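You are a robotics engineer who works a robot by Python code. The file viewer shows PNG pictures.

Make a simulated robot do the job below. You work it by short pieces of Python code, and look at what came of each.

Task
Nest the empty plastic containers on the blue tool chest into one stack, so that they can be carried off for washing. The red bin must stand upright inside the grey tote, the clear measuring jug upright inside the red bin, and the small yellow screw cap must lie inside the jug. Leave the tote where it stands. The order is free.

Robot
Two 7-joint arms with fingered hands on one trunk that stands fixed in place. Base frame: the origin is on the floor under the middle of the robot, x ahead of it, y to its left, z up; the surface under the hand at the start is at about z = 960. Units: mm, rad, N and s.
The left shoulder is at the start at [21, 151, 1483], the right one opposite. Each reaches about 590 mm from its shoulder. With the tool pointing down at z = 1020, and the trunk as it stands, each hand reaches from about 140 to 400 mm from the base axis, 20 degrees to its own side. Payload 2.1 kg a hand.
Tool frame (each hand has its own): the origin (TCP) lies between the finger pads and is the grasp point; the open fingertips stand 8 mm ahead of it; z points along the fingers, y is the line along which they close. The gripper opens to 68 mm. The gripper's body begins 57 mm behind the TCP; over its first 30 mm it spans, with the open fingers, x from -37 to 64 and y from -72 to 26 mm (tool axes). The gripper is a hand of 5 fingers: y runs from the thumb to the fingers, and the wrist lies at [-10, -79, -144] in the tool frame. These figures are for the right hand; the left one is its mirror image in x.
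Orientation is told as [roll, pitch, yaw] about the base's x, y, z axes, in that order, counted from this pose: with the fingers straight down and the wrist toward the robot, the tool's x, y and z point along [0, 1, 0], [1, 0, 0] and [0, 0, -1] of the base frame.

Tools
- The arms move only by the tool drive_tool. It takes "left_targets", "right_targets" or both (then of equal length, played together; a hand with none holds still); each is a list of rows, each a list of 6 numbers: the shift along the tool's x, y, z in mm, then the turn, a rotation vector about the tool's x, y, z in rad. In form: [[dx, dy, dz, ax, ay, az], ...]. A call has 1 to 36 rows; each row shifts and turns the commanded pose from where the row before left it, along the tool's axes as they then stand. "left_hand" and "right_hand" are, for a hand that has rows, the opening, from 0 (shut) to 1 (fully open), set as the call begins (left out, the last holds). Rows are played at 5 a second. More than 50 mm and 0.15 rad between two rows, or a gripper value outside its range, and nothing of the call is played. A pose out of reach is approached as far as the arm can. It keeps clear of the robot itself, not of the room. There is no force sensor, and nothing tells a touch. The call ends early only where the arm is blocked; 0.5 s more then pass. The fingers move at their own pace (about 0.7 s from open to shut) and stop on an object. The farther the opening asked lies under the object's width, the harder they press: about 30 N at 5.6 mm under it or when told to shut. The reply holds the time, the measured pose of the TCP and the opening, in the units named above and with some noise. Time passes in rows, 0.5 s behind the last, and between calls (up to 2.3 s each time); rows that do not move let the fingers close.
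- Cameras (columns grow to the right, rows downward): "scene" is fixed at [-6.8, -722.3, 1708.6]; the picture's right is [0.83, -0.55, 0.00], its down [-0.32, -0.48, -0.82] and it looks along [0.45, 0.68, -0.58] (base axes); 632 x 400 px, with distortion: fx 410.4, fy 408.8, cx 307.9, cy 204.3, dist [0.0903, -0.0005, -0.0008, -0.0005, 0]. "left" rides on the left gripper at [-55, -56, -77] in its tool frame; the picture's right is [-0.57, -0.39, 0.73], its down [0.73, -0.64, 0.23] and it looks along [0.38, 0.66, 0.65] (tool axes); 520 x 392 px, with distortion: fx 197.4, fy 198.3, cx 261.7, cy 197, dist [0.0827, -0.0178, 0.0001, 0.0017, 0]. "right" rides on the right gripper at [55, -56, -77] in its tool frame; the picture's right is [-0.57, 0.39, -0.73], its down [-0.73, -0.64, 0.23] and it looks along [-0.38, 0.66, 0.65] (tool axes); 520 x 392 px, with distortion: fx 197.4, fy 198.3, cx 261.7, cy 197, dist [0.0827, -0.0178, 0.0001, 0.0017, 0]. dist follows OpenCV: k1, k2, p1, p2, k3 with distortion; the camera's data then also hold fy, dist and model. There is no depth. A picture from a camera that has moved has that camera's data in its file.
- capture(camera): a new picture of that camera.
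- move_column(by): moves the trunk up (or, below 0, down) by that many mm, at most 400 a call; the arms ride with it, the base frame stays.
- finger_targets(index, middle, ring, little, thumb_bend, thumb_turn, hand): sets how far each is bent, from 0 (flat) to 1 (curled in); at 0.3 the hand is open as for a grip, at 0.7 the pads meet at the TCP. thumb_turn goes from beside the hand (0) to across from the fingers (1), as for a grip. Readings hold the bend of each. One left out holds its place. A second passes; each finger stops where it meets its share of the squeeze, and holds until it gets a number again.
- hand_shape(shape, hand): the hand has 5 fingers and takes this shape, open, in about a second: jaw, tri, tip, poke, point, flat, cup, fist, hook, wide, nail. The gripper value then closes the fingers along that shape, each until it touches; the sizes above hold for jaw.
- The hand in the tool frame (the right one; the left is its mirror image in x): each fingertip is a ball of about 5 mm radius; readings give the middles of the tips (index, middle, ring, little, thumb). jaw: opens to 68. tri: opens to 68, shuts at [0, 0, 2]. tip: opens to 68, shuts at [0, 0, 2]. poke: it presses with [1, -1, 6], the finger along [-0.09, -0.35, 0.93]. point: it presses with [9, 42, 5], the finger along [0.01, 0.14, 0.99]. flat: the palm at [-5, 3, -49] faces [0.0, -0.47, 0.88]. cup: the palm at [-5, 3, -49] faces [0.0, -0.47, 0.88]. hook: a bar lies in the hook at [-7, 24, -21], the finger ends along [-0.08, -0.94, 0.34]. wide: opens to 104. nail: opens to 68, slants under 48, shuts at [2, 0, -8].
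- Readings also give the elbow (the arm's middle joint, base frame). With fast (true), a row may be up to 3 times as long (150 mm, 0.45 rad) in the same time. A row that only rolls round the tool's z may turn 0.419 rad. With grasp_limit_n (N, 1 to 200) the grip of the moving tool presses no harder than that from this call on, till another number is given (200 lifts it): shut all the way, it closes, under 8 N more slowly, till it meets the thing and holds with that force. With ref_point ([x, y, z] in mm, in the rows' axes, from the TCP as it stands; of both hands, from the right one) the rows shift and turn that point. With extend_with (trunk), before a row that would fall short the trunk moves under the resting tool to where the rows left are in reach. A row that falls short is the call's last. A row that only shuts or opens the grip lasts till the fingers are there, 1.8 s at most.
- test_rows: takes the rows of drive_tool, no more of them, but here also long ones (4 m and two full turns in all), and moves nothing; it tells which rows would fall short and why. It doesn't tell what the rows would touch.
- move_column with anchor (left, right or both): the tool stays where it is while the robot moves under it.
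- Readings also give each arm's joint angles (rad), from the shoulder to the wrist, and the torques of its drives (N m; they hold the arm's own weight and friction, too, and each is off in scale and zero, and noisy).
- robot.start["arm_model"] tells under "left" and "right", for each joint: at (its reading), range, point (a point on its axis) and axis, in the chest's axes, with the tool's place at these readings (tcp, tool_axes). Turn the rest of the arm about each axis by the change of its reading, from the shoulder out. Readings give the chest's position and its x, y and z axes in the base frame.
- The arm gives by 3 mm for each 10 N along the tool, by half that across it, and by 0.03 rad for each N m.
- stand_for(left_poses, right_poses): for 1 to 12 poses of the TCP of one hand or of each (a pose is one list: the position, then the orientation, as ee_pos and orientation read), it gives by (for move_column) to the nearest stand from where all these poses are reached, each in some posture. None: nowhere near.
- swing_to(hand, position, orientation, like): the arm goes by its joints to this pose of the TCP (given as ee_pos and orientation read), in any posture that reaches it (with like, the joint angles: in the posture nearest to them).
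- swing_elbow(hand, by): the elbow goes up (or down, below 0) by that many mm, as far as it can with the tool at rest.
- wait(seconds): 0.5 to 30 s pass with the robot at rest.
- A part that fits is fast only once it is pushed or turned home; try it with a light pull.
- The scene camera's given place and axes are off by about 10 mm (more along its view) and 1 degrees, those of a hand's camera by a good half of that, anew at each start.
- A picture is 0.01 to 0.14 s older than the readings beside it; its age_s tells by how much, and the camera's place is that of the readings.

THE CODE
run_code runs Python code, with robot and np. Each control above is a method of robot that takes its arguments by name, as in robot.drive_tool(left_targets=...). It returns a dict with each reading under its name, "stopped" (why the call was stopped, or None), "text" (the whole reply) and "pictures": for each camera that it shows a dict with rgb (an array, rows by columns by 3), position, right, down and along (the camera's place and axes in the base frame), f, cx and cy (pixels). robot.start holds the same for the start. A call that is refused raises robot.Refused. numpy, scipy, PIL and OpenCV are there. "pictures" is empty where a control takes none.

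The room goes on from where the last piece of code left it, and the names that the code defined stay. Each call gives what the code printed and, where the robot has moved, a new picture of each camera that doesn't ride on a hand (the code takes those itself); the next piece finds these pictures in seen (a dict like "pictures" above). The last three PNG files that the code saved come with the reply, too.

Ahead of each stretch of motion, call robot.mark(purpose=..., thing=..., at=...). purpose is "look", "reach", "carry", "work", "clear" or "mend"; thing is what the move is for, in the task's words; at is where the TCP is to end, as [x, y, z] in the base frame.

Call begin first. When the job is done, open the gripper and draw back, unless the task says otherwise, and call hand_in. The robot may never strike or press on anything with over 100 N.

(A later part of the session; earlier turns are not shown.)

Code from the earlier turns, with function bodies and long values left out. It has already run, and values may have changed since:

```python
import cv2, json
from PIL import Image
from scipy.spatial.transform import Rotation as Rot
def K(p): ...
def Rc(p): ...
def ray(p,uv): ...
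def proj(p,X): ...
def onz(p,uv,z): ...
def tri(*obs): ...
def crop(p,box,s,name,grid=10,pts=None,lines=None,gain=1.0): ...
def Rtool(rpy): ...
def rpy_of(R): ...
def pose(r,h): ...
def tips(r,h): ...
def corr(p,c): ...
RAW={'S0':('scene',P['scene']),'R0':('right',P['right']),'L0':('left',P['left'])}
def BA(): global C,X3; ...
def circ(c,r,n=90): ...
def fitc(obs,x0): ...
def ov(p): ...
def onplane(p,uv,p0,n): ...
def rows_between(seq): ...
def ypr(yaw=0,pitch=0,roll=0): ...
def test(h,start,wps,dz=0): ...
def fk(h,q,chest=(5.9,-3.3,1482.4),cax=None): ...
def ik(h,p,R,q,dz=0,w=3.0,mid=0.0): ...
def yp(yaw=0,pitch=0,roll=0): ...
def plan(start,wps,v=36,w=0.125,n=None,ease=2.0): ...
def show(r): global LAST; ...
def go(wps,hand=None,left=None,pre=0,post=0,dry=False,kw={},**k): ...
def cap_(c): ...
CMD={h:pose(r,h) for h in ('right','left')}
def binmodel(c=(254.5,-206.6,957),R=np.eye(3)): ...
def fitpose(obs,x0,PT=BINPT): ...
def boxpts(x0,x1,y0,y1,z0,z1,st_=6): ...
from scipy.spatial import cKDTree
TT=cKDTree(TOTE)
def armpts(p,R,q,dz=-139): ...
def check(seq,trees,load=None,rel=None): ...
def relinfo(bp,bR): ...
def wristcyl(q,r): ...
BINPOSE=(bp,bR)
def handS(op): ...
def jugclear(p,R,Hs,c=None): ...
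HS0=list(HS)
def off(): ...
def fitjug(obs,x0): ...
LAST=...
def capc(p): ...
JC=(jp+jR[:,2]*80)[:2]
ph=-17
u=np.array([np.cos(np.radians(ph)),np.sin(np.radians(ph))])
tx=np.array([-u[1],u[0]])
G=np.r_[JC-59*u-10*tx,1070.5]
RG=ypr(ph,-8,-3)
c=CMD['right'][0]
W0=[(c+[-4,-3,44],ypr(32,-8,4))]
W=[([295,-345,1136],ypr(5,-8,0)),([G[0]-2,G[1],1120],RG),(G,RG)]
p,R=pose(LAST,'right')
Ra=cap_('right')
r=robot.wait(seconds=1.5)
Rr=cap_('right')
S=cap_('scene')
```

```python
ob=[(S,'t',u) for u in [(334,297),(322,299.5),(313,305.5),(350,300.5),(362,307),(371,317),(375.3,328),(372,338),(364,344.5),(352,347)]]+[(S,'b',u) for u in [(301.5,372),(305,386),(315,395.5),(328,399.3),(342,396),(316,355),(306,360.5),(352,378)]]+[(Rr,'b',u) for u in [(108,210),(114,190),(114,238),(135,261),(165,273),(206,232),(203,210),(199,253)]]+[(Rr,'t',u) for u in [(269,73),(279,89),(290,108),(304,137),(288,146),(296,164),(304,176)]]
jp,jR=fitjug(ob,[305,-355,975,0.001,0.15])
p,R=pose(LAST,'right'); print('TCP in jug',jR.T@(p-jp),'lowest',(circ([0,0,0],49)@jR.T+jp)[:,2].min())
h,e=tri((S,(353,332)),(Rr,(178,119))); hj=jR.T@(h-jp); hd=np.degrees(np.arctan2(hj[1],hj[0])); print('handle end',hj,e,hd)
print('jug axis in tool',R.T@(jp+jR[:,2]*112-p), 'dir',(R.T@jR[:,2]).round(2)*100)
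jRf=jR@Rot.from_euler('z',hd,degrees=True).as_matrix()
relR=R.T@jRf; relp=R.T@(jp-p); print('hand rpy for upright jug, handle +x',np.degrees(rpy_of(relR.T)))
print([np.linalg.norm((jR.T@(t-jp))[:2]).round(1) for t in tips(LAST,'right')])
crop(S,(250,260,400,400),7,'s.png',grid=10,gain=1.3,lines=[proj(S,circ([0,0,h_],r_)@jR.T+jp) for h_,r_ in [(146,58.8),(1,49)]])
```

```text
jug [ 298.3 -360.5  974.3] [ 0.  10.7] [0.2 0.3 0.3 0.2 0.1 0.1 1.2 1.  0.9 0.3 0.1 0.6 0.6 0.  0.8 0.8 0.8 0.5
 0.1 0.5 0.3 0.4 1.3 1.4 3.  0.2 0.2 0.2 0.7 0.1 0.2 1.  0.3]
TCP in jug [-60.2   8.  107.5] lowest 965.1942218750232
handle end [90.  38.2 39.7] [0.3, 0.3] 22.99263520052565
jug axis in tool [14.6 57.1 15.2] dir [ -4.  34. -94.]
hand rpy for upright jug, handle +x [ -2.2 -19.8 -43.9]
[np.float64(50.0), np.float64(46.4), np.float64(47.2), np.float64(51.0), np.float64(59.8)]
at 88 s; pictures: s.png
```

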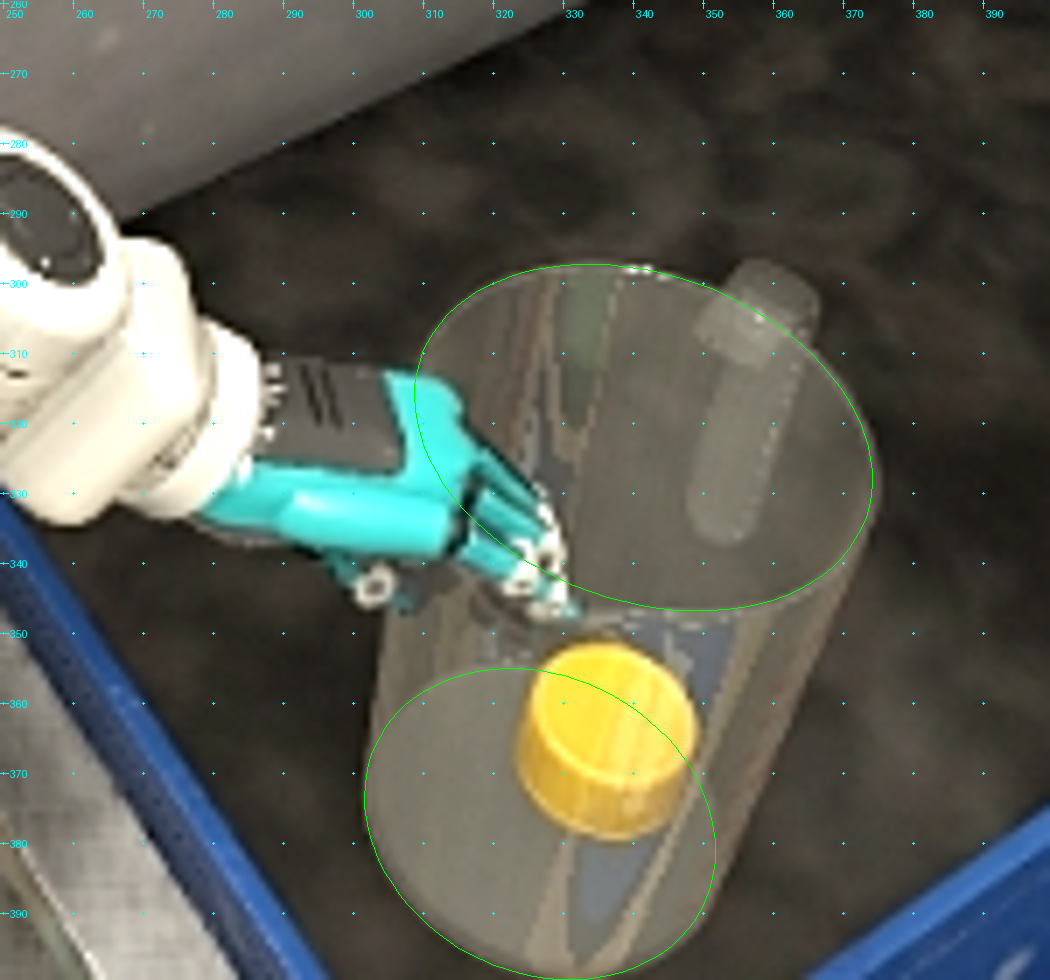

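```python
bp,bR=BINPOSE
BW=np.concatenate([boxpts(2,232,-71.5,71.5,5,125,4),boxpts(8,8.1,-71,71,120,125,4)]); BW=BW[~((BW[:,0]>228)&(np.abs(BW[:,1])<62)&(BW[:,2]>68))]
BT=cKDTree(BW@bR.T+bp)
JUGp2=np.concatenate([circ([0,0,z],49+10.2*z/146,60) for z in np.linspace(0,146,25)]+[np.array([(x,y,z) for x in np.linspace(58,101,8) for y in (-11,11) for z in np.linspace(35,135,12)]),np.array([(-71,0,146),(-66,12,146),(-66,-12,146),(-62,0,128)])])
def tcp_for(R,xy,zb,h=110):
    a=R@relR[:,2]; b=R@relp
    return np.r_[np.array(xy)-(b+a*h)[:2],zb-b[2]]
HS=HS0+[tuple([tuple(s[:3]),s[3]]) for s in handS(8) if s[1]<0 and s[2]>-65 and abs(s[0])<1]
for py in (-24,-28,-32):
    Rc_=ypr(py,-16,-4); tgt=(481,33)
    Wc=[([280,-345,1180],ypr(-21,-14,-5)),([310,-300,1275],ypr(-22,-16,-5)),([360,-170,1305],ypr(-24,-16,-4)),([410,-10,1303],Rc_),(tcp_for(Rc_,tgt,1150,60),Rc_),(tcp_for(Rc_,tgt,1105,60),Rc_)]
    Wd=[(tcp_for(Rc_,tgt,1000),Rc_),(np.r_[tcp_for(Rc_,tgt,968)[:2],1078],ypr(py,-11,-3))]
    print(py,[w[0].round().tolist() for w in Wc[-2:]+Wd],test('right',CMD['right'],Wc+Wd).split('\n')[0])
py=-26; Rc_=ypr(py,-16,-4)
Wc=[([280,-345,1180],ypr(-21,-14,-5)),([310,-300,1275],ypr(-22,-16,-5)),([360,-170,1305],ypr(-24,-16,-4)),([410,-10,1303],Rc_),(tcp_for(Rc_,tgt,1150,60),Rc_),(tcp_for(Rc_,tgt,1105,60),Rc_)]
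Wd=[(tcp_for(Rc_,tgt,1000),Rc_),(np.r_[tcp_for(Rc_,tgt,968)[:2],1078],ypr(py,-11,-3))]
check(plan(CMD['right'],Wc+Wd,v=32),{'tote':TT,'bin':BT},JUGp2,(relp,relR))
```

```text
-24 [[425.0, 45.0, 1262.0], [425.0, 45.0, 1217.0], [421.0, 45.0, 1112.0], [421.0, 45.0, 1078.0]] every row is in reach
-28 [[426.0, 49.0, 1262.0], [426.0, 49.0, 1217.0], [422.0, 49.0, 1112.0], [422.0, 49.0, 1078.0]] every row is in reach
-32 [[427.0, 53.0, 1262.0], [427.0, 53.0, 1217.0], [424.0, 53.0, 1112.0], [424.0, 53.0, 1078.0]] right hand would fall short: row 8 (row 8: joint 2 at its end (1 is at the shoulder); short by 12.0 mm and 0.035 rad; the last pose is in reach with the trunk moved by -50.0 mm; with extend_with the robot looks for a place from which the rows are in reach)
0 [ 260. -354. 1092.] | tote: hand 153 arm 195 load 196 | bin: hand 276 arm 330 load 269  elbow [   6. -371. 1335.] err 0
1 [ 261. -353. 1100.] | tote: hand 154 arm 197 load 195 | bin: hand 277 arm 332 load 270  elbow [   3. -370. 1336.] err 0
2 [ 266. -352. 1123.] | tote: hand 155 arm 203 load 195 | bin: hand 279 arm 337 load 270  elbow [  -5. -370. 1339.] err 0
3 [ 273. -349. 1153.] | tote: hand 159 arm 212 load 194 | bin: hand 283 arm 344 load 269  elbow [ -11. -369. 1341.] err 0
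4 [ 281. -345. 1182.] | tote: hand 167 arm 222 load 192 | bin: hand 288 arm 352 load 267  elbow [ -11. -369. 1343.] err 0
5 [ 288. -337. 1212.] | tote: hand 177 arm 233 load 188 | bin: hand 294 arm 359 load 262  elbow [  -5. -370. 1343.] err 0
6 [ 295. -326. 1239.] | tote: hand 187 arm 243 load 180 | bin: hand 299 arm 366 load 254  elbow [   8. -371. 1344.] err 0
7 [ 304. -311. 1265.] | tote: hand 197 arm 252 load 167 | bin: hand 303 arm 369 load 244  elbow [  28. -371. 1347.] err 0
8 [ 316. -288. 1281.] | tote: hand 199 arm 252 load 147 | bin: hand 297 arm 364 load 227  elbow [  57. -368. 1352.] err 0
9 [ 327. -261. 1291.] | tote: hand 198 arm 248 load 123 | bin: hand 288 arm 354 load 205  elbow [  88. -360. 1358.] err 0
10 [ 338. -233. 1298.] | tote: hand 191 arm 244 load 100 | bin: hand 278 arm 344 load 184  elbow [ 119. -348. 1365.] err 0
11 [ 348. -204. 1303.] | tote: hand 179 arm 241 load 79 | bin: hand 261 arm 334 load 163  elbow [ 147. -330. 1372.] err 0
12 [ 358. -175. 1305.] | tote: hand 168 arm 237 load 61 | bin: hand 245 arm 324 load 143  elbow [ 172. -309. 1377.] err 0
13 [ 368. -146. 1305.] | tote: hand 159 arm 231 load 52 | bin: hand 230 arm 315 load 125  elbow [ 193. -284. 1381.] err 0
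14 [ 378. -116. 1305.] | tote: hand 155 arm 227 load 50 | bin: hand 218 arm 308 load 111  elbow [ 210. -257. 1384.] err 0
15 [ 387.  -87. 1305.] | tote: hand 156 arm 222 load 49 | bin: hand 210 arm 302 load 104  elbow [ 223. -228. 1386.] err 0
16 [ 396.  -57. 1304.] | tote: hand 160 arm 218 load 49 | bin: hand 206 arm 297 load 101  elbow [ 232. -198. 1388.] err 0
17 [ 405.  -27. 1303.] | tote: hand 169 arm 214 load 51 | bin: hand 205 arm 293 load 99  elbow [ 236. -167. 1389.] err 0
18 [ 413.    2. 1301.] | tote: hand 181 arm 209 load 60 | bin: hand 203 arm 289 load 97  elbow [ 236. -134. 1389.] err 0
19 [ 421.   29. 1287.] | tote: hand 186 arm 200 load 70 | bin: hand 190 arm 277 load 85  elbow [ 233. -104. 1381.] err 0
20 [ 425.   47. 1263.] | tote: hand 165 arm 187 load 69 | bin: hand 168 arm 254 load 66  elbow [ 229.  -83. 1368.] err 0
21 [ 426.   47. 1232.] | tote: hand 135 arm 169 load 57 | bin: hand 137 arm 224 load 39  elbow [ 231.  -84. 1352.] err 0
22 [ 425.   47. 1201.] | tote: hand 106 arm 144 load 55 | bin: hand 108 arm 193 load 23  elbow [ 231.  -83. 1335.] err 0
23 [ 424.   47. 1171.] | tote: hand 78 arm 116 load 54 | bin: hand 78 arm 164 load 20  elbow [ 228.  -81. 1318.] err 0
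24 [ 423.   47. 1140.] | tote: hand 53 arm 88 load 53 | bin: hand 50 arm 135 load 18  elbow [ 224.  -76. 1301.] err 0
25 [ 422.   47. 1109.] | tote: hand 34 arm 61 load 53 | bin: hand 28 arm 107 load 16  elbow [ 216.  -68. 1284.] err 0
26 [ 422.   47. 1086.] | tote: hand 32 arm 49 load 52 | bin: hand 18 arm 89 load 14  elbow [ 211.  -63. 1274.] err 0
27 [ 422.   47. 1078.] | tote: hand 33 arm 46 load 52 | bin: hand 15 arm 84 load 13  elbow [ 208.  -60. 1271.] err 0
at 88 s; pictures: scene
```

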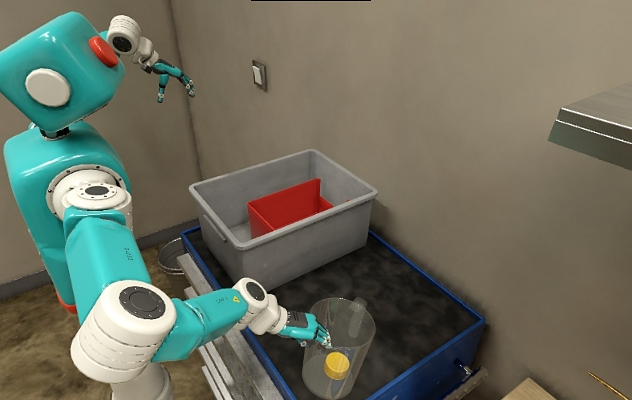

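```python
robot.mark(purpose='carry',thing='clear measuring jug',at=[422,47,1078])
Wc=[([280,-345,1180],ypr(-21,-14,-5)),([310,-300,1265],ypr(-22,-16,-5)),([360,-170,1291],ypr(-24,-16,-4)),([410,-10,1289],Rc_),(tcp_for(Rc_,tgt,1140,60),Rc_),(tcp_for(Rc_,tgt,1103,60),Rc_)]
go(Wc,v=27,ease=3)
Rr=cap_('right'); S=cap_('scene')
p,R=pose(LAST,'right'); jp2,jR2=p+R@relp,R@relR
JL=lambda jp,jR:[circ([0,0,h_],r_)@jR.T+jp for h_,r_ in [(146,58.8),(1,49)]]
crop(Rr,(40,0,400,340),3,'r.png',grid=20,gain=1.2,lines=[proj(Rr,l) for l in JL(jp2,jR2)+binmodel(*BINPOSE)[:1]])
crop(S,(200,90,390,260),6,'s.png',grid=10,gain=1.3,lines=[proj(S,l) for l in JL(jp2,jR2)])
```

```text
t 93.9 stopped None
right [426.9, 47.6, 1214.7] [ -4.1 -16.  -26. ] open 0.0 elbow [234.7, -90.2, 1348.9]
left [286.8, 261.1, 1344.3] [-0.2 -0.1  0. ] open 67.8 elbow [66.8, 363.3, 1371.1]
q [1.632, -0.171, -1.682, 1.108, 0.756, -1.698, 1.696] tau [6.07, 0.08, 2.62, -0.33, -0.45, -0.09, 0.02]
tips [[6.4, 10.7, 1.3], [-6.6, 17.1, 2.0], [-17.5, 25.6, -0.1], [-28.3, 29.1, -8.7], [2.9, 2.9, -0.2]] [0.63, 0.55, 0.47, 0.42, 0.74, 1.0] chest [7.9, 3.7, 1340.4]
at 94 s; pictures: scene, r.png, s.png
```

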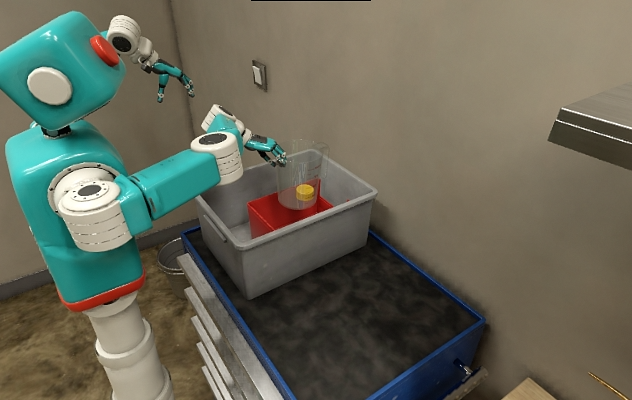

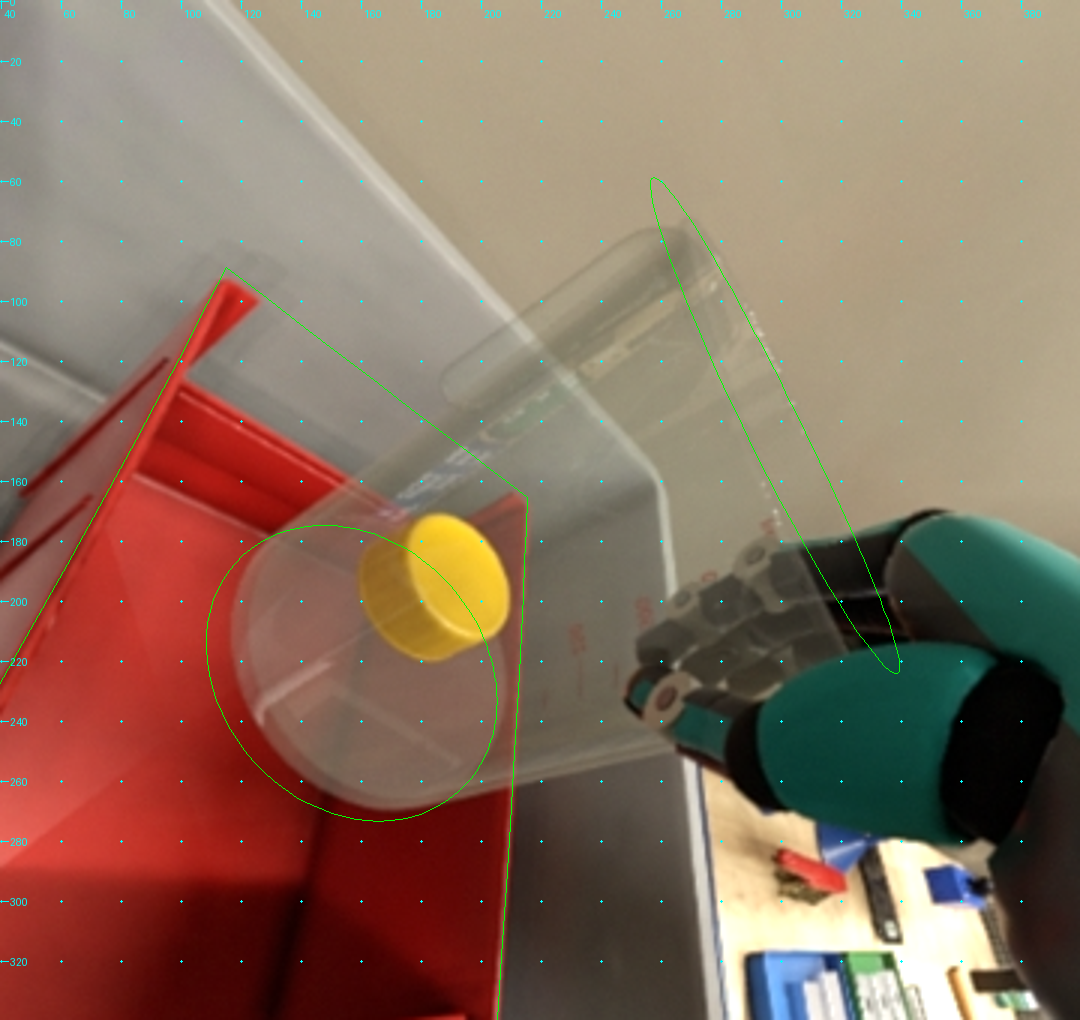

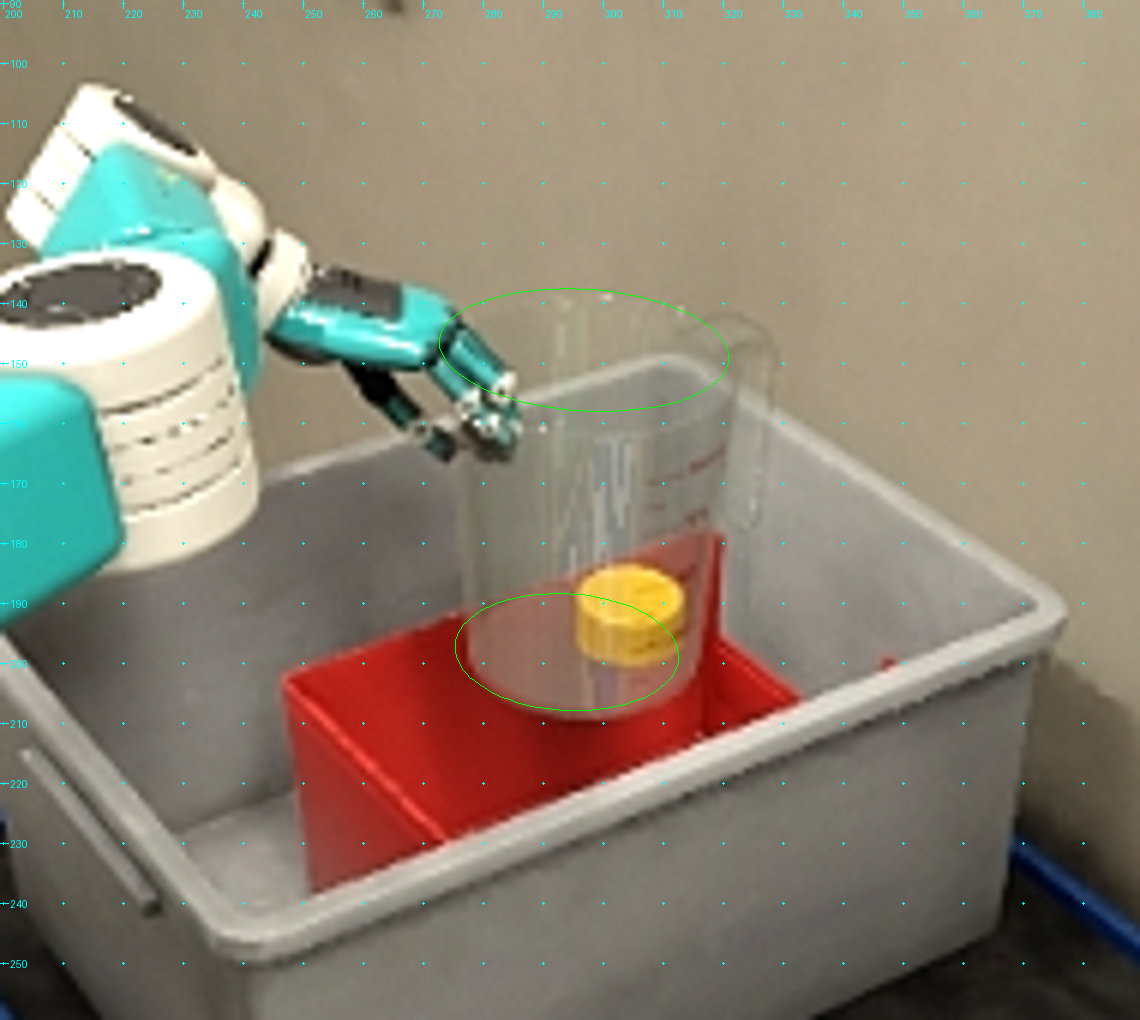

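```python
ob=[(S,'t',u) for u in [(301,139),(313,141.5),(321,151),(314,159.5),(300,162),(290,161)]]+[(S,'b',u) for u in [(277.5,198),(284,206),(297,209.3),(310,206),(316,199)]]+[(Rr,'b',u) for u in [(117,212),(122,188),(124,238),(145,260),(168,269),(208,232),(205,212)]]+[(Rr,'t',u) for u in [(278,85),(290,104),(299,123),(307,143),(293,160),(298,173)]]
jp,jR=fitjug(ob,[*(jp2+[4,-5,0]),0.001,0.05])
p,R=pose(LAST,'right'); print('TCP in jug',jR.T@(p-jp))
h,e=tri((S,(323.5,174)),(Rr,(195,126))); hj=jR.T@(h-jp); hd=np.degrees(np.arctan2(hj[1],hj[0])); print('handle end',hj,e,hd)
print('jug axis in tool',R.T@(jp+jR[:,2]*112-p))
jRf=jR@Rot.from_euler('z',hd,degrees=True).as_matrix(); relR=R.T@jRf; relp=R.T@(jp-p)
tilt=np.degrees(np.arccos(jR[2,2]))
assert tilt<9 and abs(hd)<26 and np.linalg.norm(jp-jp2)<20
tgt=(483,33); o=off(); o[2]=0
Rl=ypr(-25,-14,-4)
e1=tcp_for(Rc_,tgt,1050,40); e2=tcp_for(Rc_,tgt,995,90); e3=tcp_for(Rl,tgt,968,80)
zt=968+(jR.T@(p-jp))[2]; e3[2]=zt; print(e1,e2,e3,o)
Wd=[(e1+o,Rc_),(e2+o,Rc_),(e3+o,Rl)]
seq=plan(CMD['right'],Wd,v=22)
cl=[BT.query((JUGp2@relR.T+relp)@R_.T+p_-o)[0].min().round() for p_,R_ in seq]; print('clearance to bin walls',cl)
assert min(cl)>=6
go(Wd,v=22)
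Rr=cap_('right'); S=cap_('scene')
crop(Rr,(40,0,400,340),3,'r.png',grid=20,gain=1.2,lines=[proj(Rr,l) for l in binmodel(*BINPOSE)[:1]])
crop(S,(200,120,390,260),6,'s.png',grid=10,gain=1.3)
```

```text
jug [ 483.6   28.8 1101.5] [0.8 2. ] [0.4 0.4 1.6 1.1 1.6 1.6 0.7 0.  0.2 0.4 0.6 0.2 1.2 0.  0.3 1.  0.8 0.7
 0.4 0.8 0.3 0.9 0.7 0.5]
TCP in jug [-60.7  20.3 110.8]
handle end [95.8 16.1 40.5] [0.7, 0.7] 9.561053382442141
jug axis in tool [ 9.7 60.7 18. ]
[ 424.7   52.1 1163.2] [ 423.    52.9 1108.2] [ 424.1   51.2 1078.8] [-1.4 -0.8  0. ]
clearance to bin walls [np.float64(22.0), np.float64(20.0), np.float64(20.0), np.float64(20.0), np.float64(19.0), np.float64(18.0), np.float64(17.0), np.float64(15.0), np.float64(13.0), np.float64(12.0)]
t 96.1 stopped None
right [422.6, 51.9, 1077.3] [ -4.3 -14.5 -25.2] open 0.0 elbow [206.8, -66.0, 1258.8]
left [286.4, 261.3, 1344.4] [-0.2 -0.1  0. ] open 67.8 elbow [66.7, 364.0, 1376.4]
q [1.173, -0.302, -1.672, 0.728, 0.365, -1.428, 1.719] tau [4.64, -1.72, 1.21, 0.09, -0.22, -0.03, 0.0]
tips [[5.5, 12.5, 2.3], [-6.6, 17.1, 2.0], [-17.5, 25.6, -0.1], [-28.3, 29.1, -8.7], [2.3, 3.6, -0.3]] [0.62, 0.55, 0.47, 0.42, 0.74, 1.0] chest [6.9, 3.1, 1342.8]
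at 96 s; pictures: scene, r.png, s.png
```

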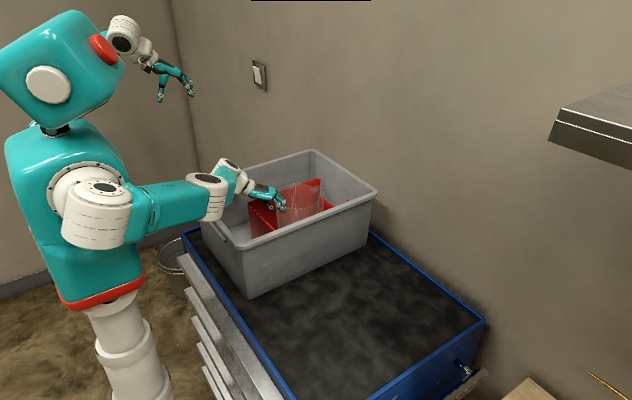

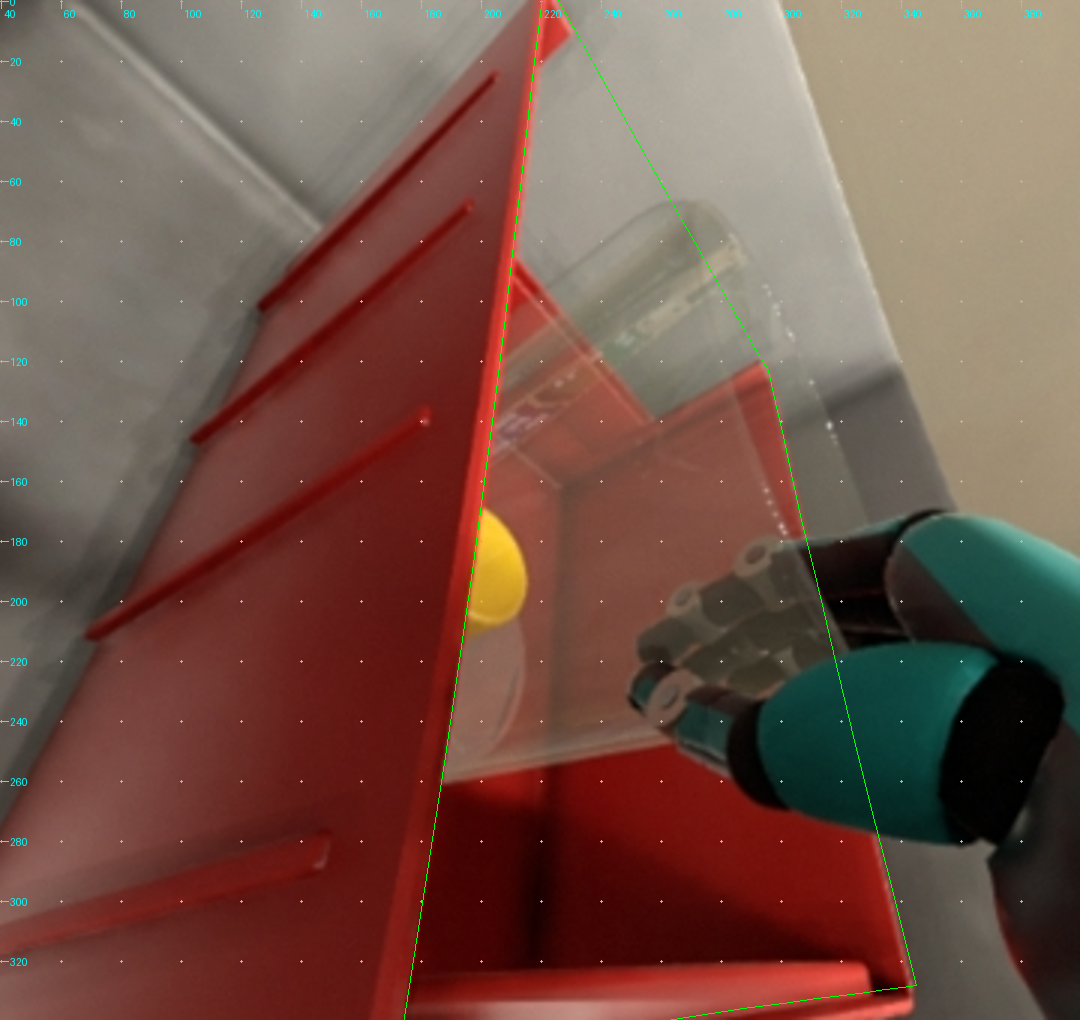

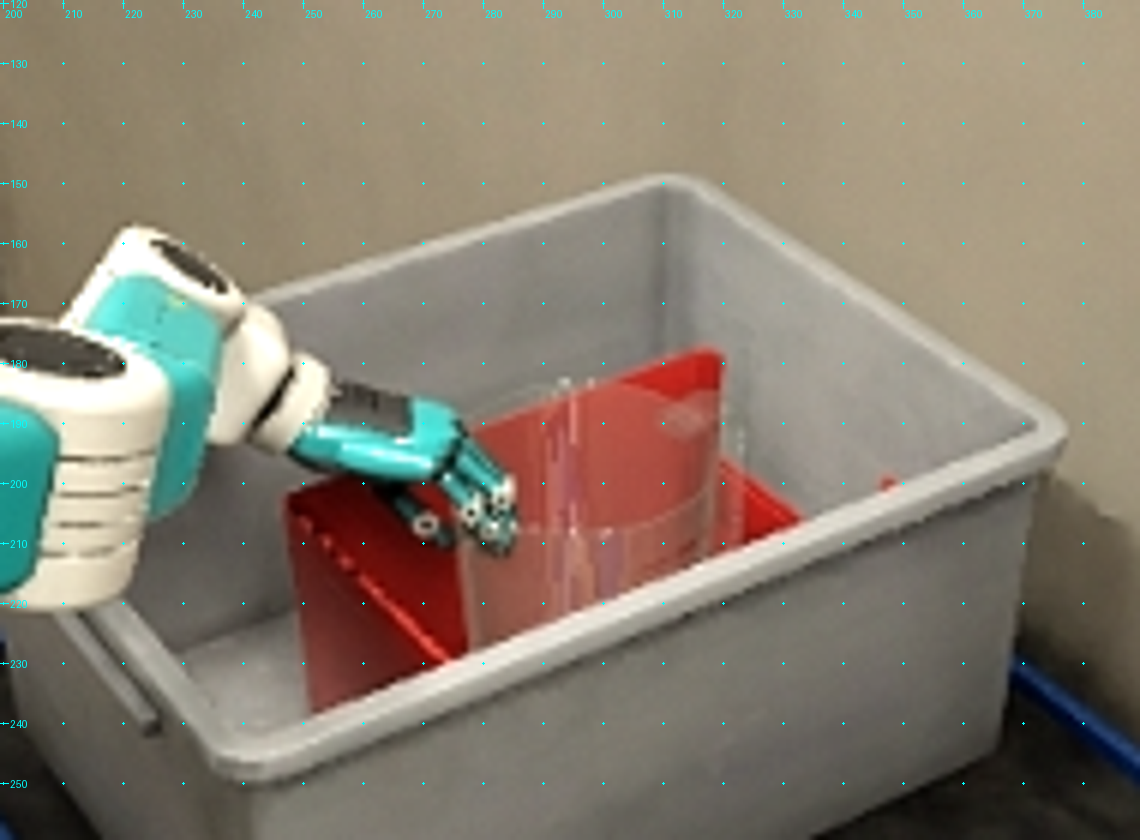

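```python
robot.mark(purpose='clear',thing='clear measuring jug',at=[415,40,1195])
r=robot.finger_targets(index=0.47,middle=0.45,ring=0.38,little=0.3,thumb_bend=0.55,hand='right'); show(r)
c=CMD['right'][0]
go([(c+[1,0,55],Rl),([412,35,1200],ypr(-15,-6,-2))],v=30)
Rr=cap_('right'); S=cap_('scene')
crop(Rr,(0,40,360,392),3,'r.png',grid=20,gain=1.2,lines=[proj(Rr,l) for l in binmodel(*BINPOSE)[:1]])
crop(S,(180,120,390,310),6,'s.png',grid=10,gain=1.3)
```

```text
t 97.3 stopped None
right [422.9, 51.9, 1076.8] [ -4.2 -13.9 -24.7] open 26.8 elbow [207.3, -63.5, 1262.7]
left [286.8, 261.2, 1344.3] [-0.2 -0.1  0. ] open 67.8 elbow [66.7, 364.0, 1376.4]
q [1.175, -0.295, -1.669, 0.738, 0.37, -1.422, 1.71] tau [5.14, -1.61, 1.51, 0.5, -0.21, -0.07, 0.02]
tips [[4.0, 24.0, 3.0], [-6.1, 26.0, 3.1], [-18.4, 31.6, -0.1], [-27.6, 36.2, -12.2], [1.4, -18.4, 1.6]] [0.47, 0.45, 0.38, 0.34, 0.51, 1.0] chest [7.2, 2.9, 1342.8]
t 99.7 stopped None
right [410.9, 35.6, 1201.0] [ -2.2  -6.2 -14.9] open 26.8 elbow [243.1, -135.5, 1321.8]
left [286.8, 261.1, 1344.3] [-0.2 -0.1  0. ] open 67.8 elbow [64.3, 364.4, 1373.7]
q [1.473, 0.054, -1.454, 1.401, 0.679, -1.681, 1.506] tau [5.16, -0.92, 2.56, 0.03, -0.22, -0.01, 0.01]
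tips [[4.0, 24.0, 3.0], [-6.1, 26.0, 3.1], [-18.4, 31.6, -0.1], [-28.5, 38.1, -12.7], [1.4, -18.4, 1.6]] [0.47, 0.45, 0.38, 0.3, 0.5, 1.0] chest [8.3, 2.1, 1343.3]
at 100 s; pictures: scene, r.png, s.png
```

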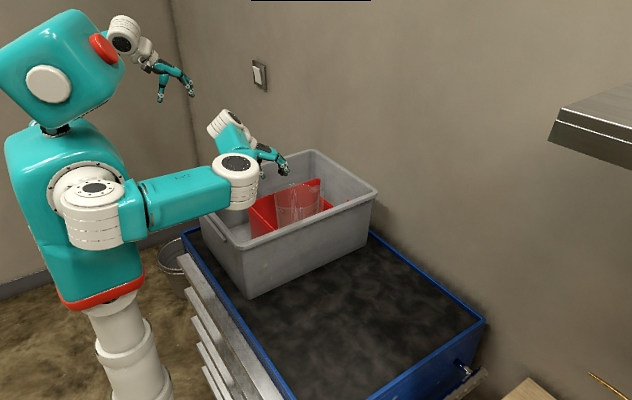

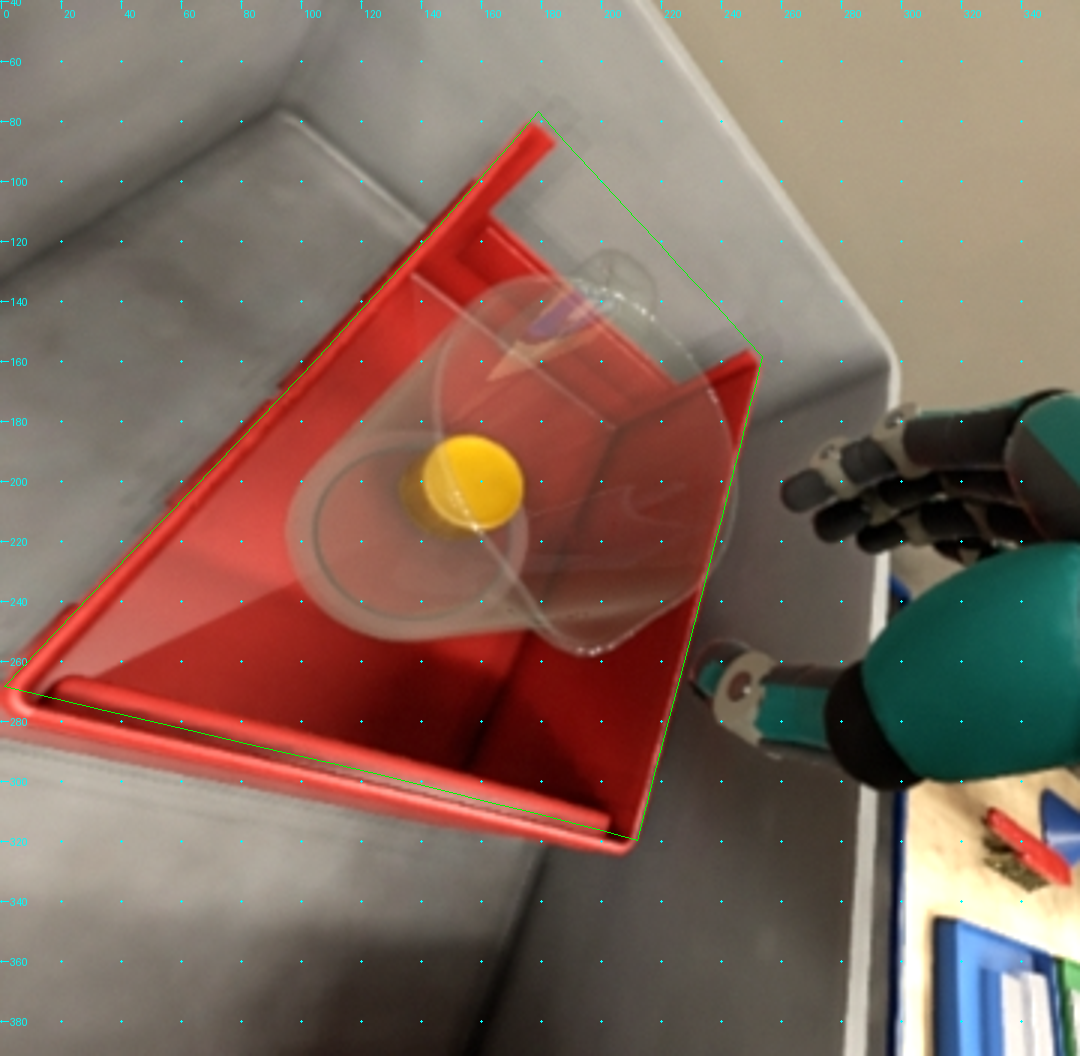

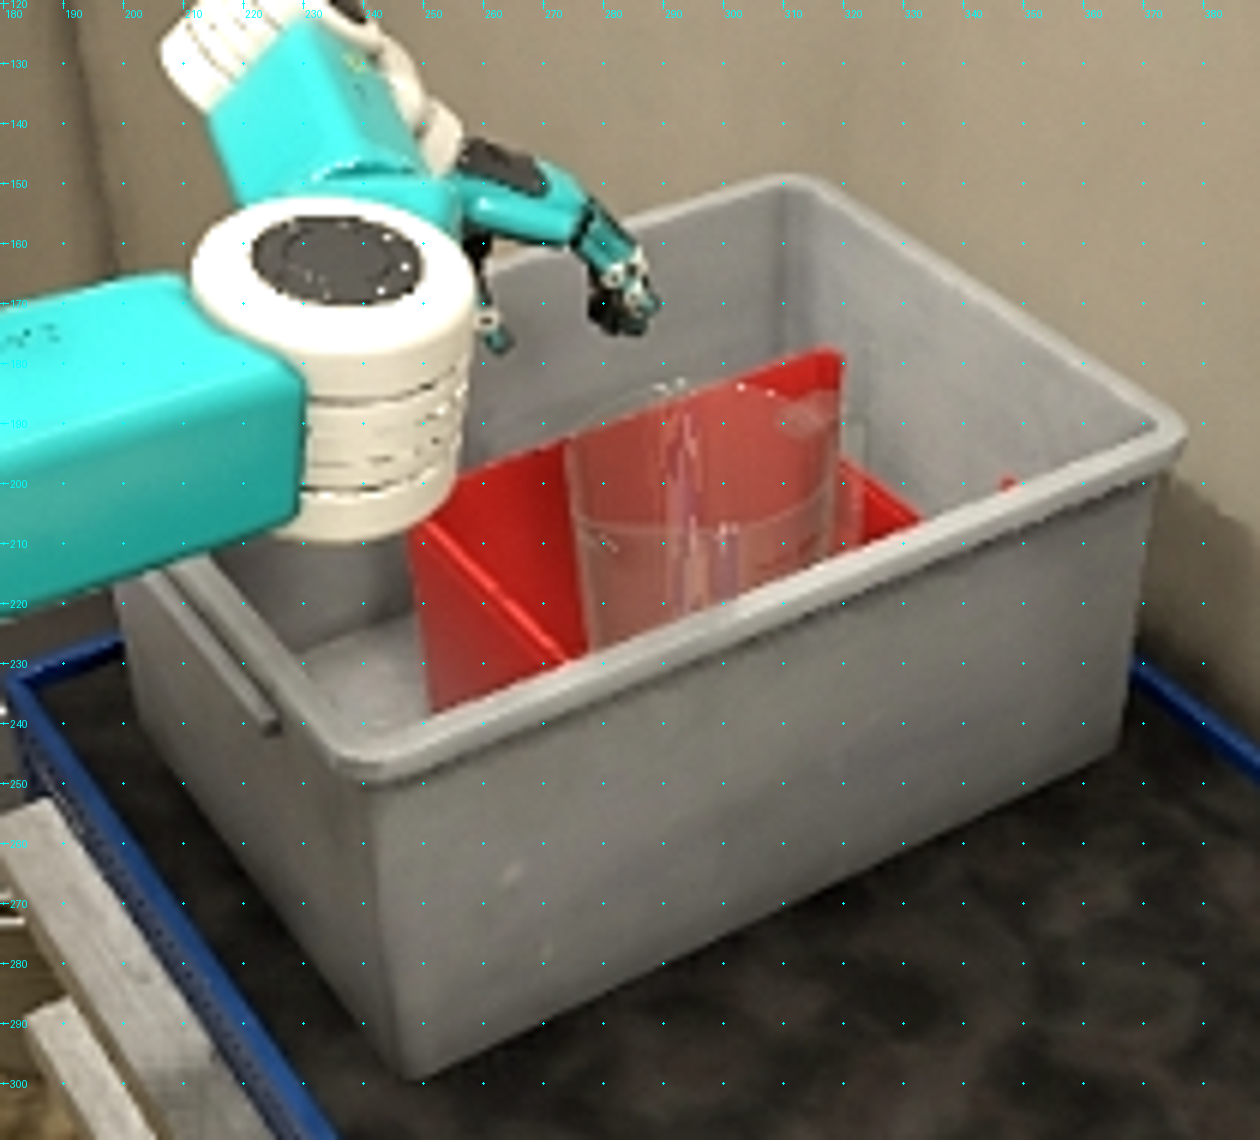

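```python
ob=[(S,'t',u) for u in [(293,183),(303,183.8),(280,186.5),(314,188),(319,197),(312,204),(300,207)]]+[(Rr,'b',u) for u in [(95,217),(103,195),(130,183),(175,215),(165,242),(135,253),(106,242)]]+[(Rr,'t',u) for u in [(177,132),(155,141),(144,170),(150,196),(206,138),(230,163),(245,205),(236,234)]]
jp,jR=fitjug(ob,[483,33,968,0.001,0.001])
robot.mark(purpose='clear',thing='clear measuring jug',at=[310,-200,1270])
go([([375,-70,1250],ypr(-6,-2,0)),([310,-200,1270],ypr(0,0,0))],hand=1.0,v=40)
S=cap_('scene'); Rr=cap_('right')
a=RAW['S0'][1]['rgb']; b=S['rgb']
im=Image.new('RGB',(1300,1000)); 
im.paste(Image.fromarray(a).crop((170,130,500,400)).resize((650,532)),(0,0)); im.paste(Image.fromarray(b).crop((170,130,500,400)).resize((650,532)),(650,0))
im.paste(Image.fromarray(Rr['rgb']).resize((620,467)),(340,533)); im.save('s.png')
g=lambda x,bx:cv2.cvtColor(x[bx[1]:bx[3],bx[0]:bx[2]],cv2.COLOR_RGB2GRAY).astype(np.float32)
print('tote shift px',cv2.phaseCorrelate(g(a,(330,150,394,214)),g(b,(330,150,394,214))))
```

```text
jug [481.7  31.8 967.3] [0.  0.3] [0.1 0.2 0.1 0.  0.9 0.2 0.3 0.2 1.1 0.7 0.9 0.7 0.1 0.1 0.7 1.2 0.7 1.1
 0.5 2.6 0.1 2.3]
t 102.6 stopped None
right [311.7, -197.5, 1268.4] [ 0.1  0.  -0.1] open 103.6 elbow [105.7, -355.6, 1344.9]
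left [286.6, 260.8, 1345.5] [-0.1 -0.1  0. ] open 67.8 elbow [64.8, 365.5, 1373.6]
q [1.464, 1.302, -1.072, 2.276, 1.264, -1.503, 0.937] tau [2.59, -0.17, 2.44, -0.53, -0.18, 0.06, 0.01]
tips [[4.1, 55.9, -10.7], [-7.3, 57.3, -9.6], [-18.2, 56.8, -12.5], [-30.7, 51.8, -26.0], [-0.1, -56.2, -11.3]] [0.12, 0.14, 0.11, 0.0, 0.0, 1.0] chest [7.1, 0.8, 1344.0]
tote shift px ((0.0624906872547335, -0.12840643485011327), 0.7945238028187305)
at 103 s; pictures: scene, s.png
```

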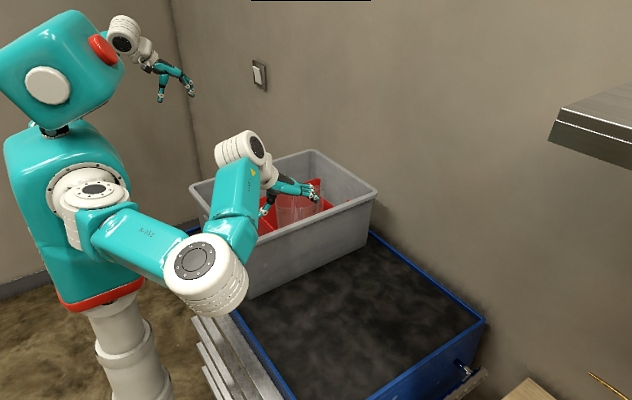

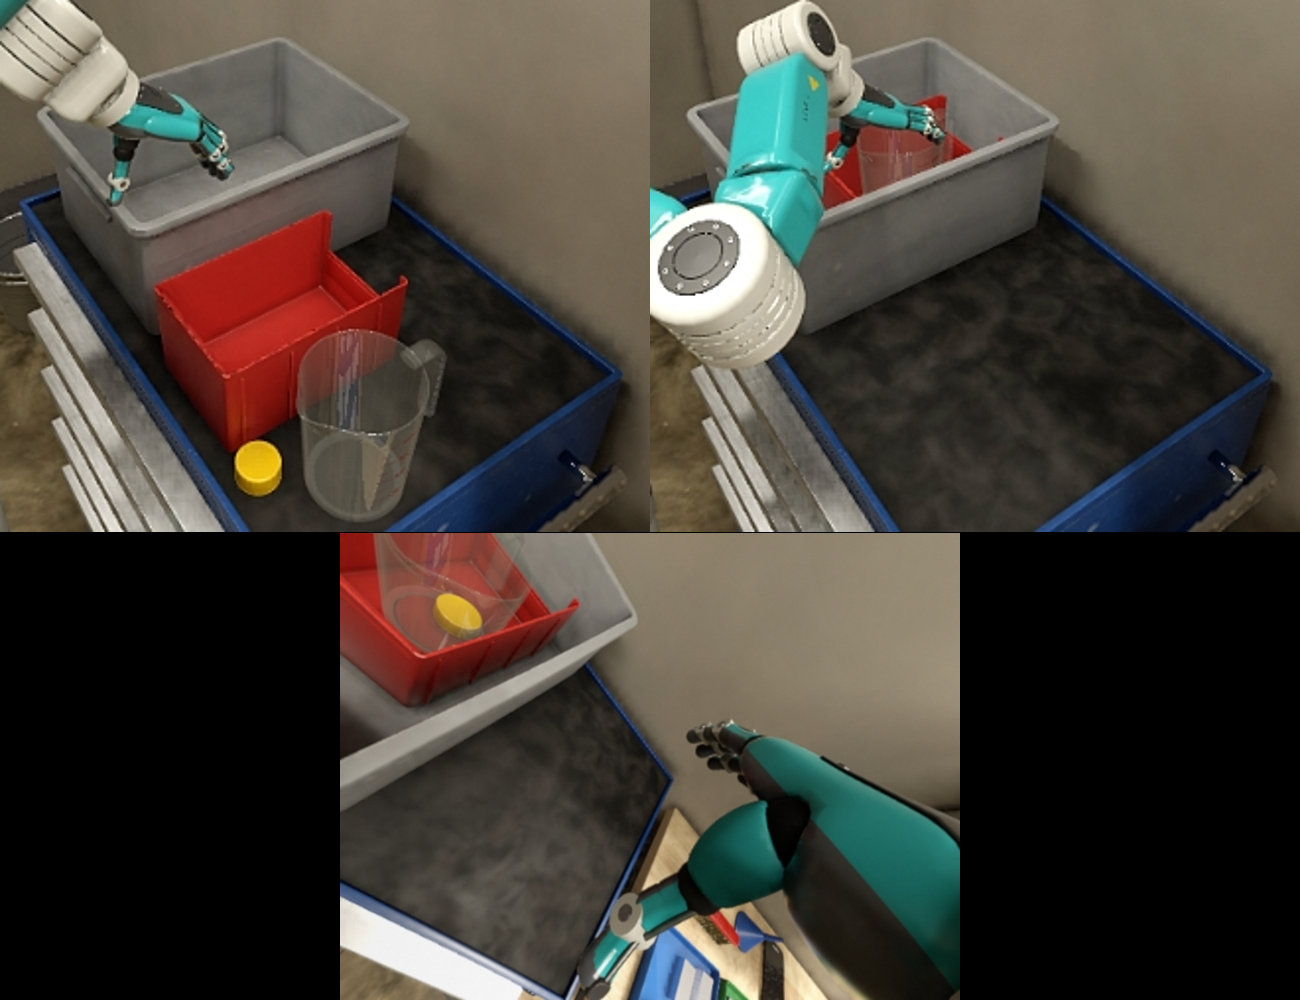

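Request:
hand_in()

```text
Handed in.
```

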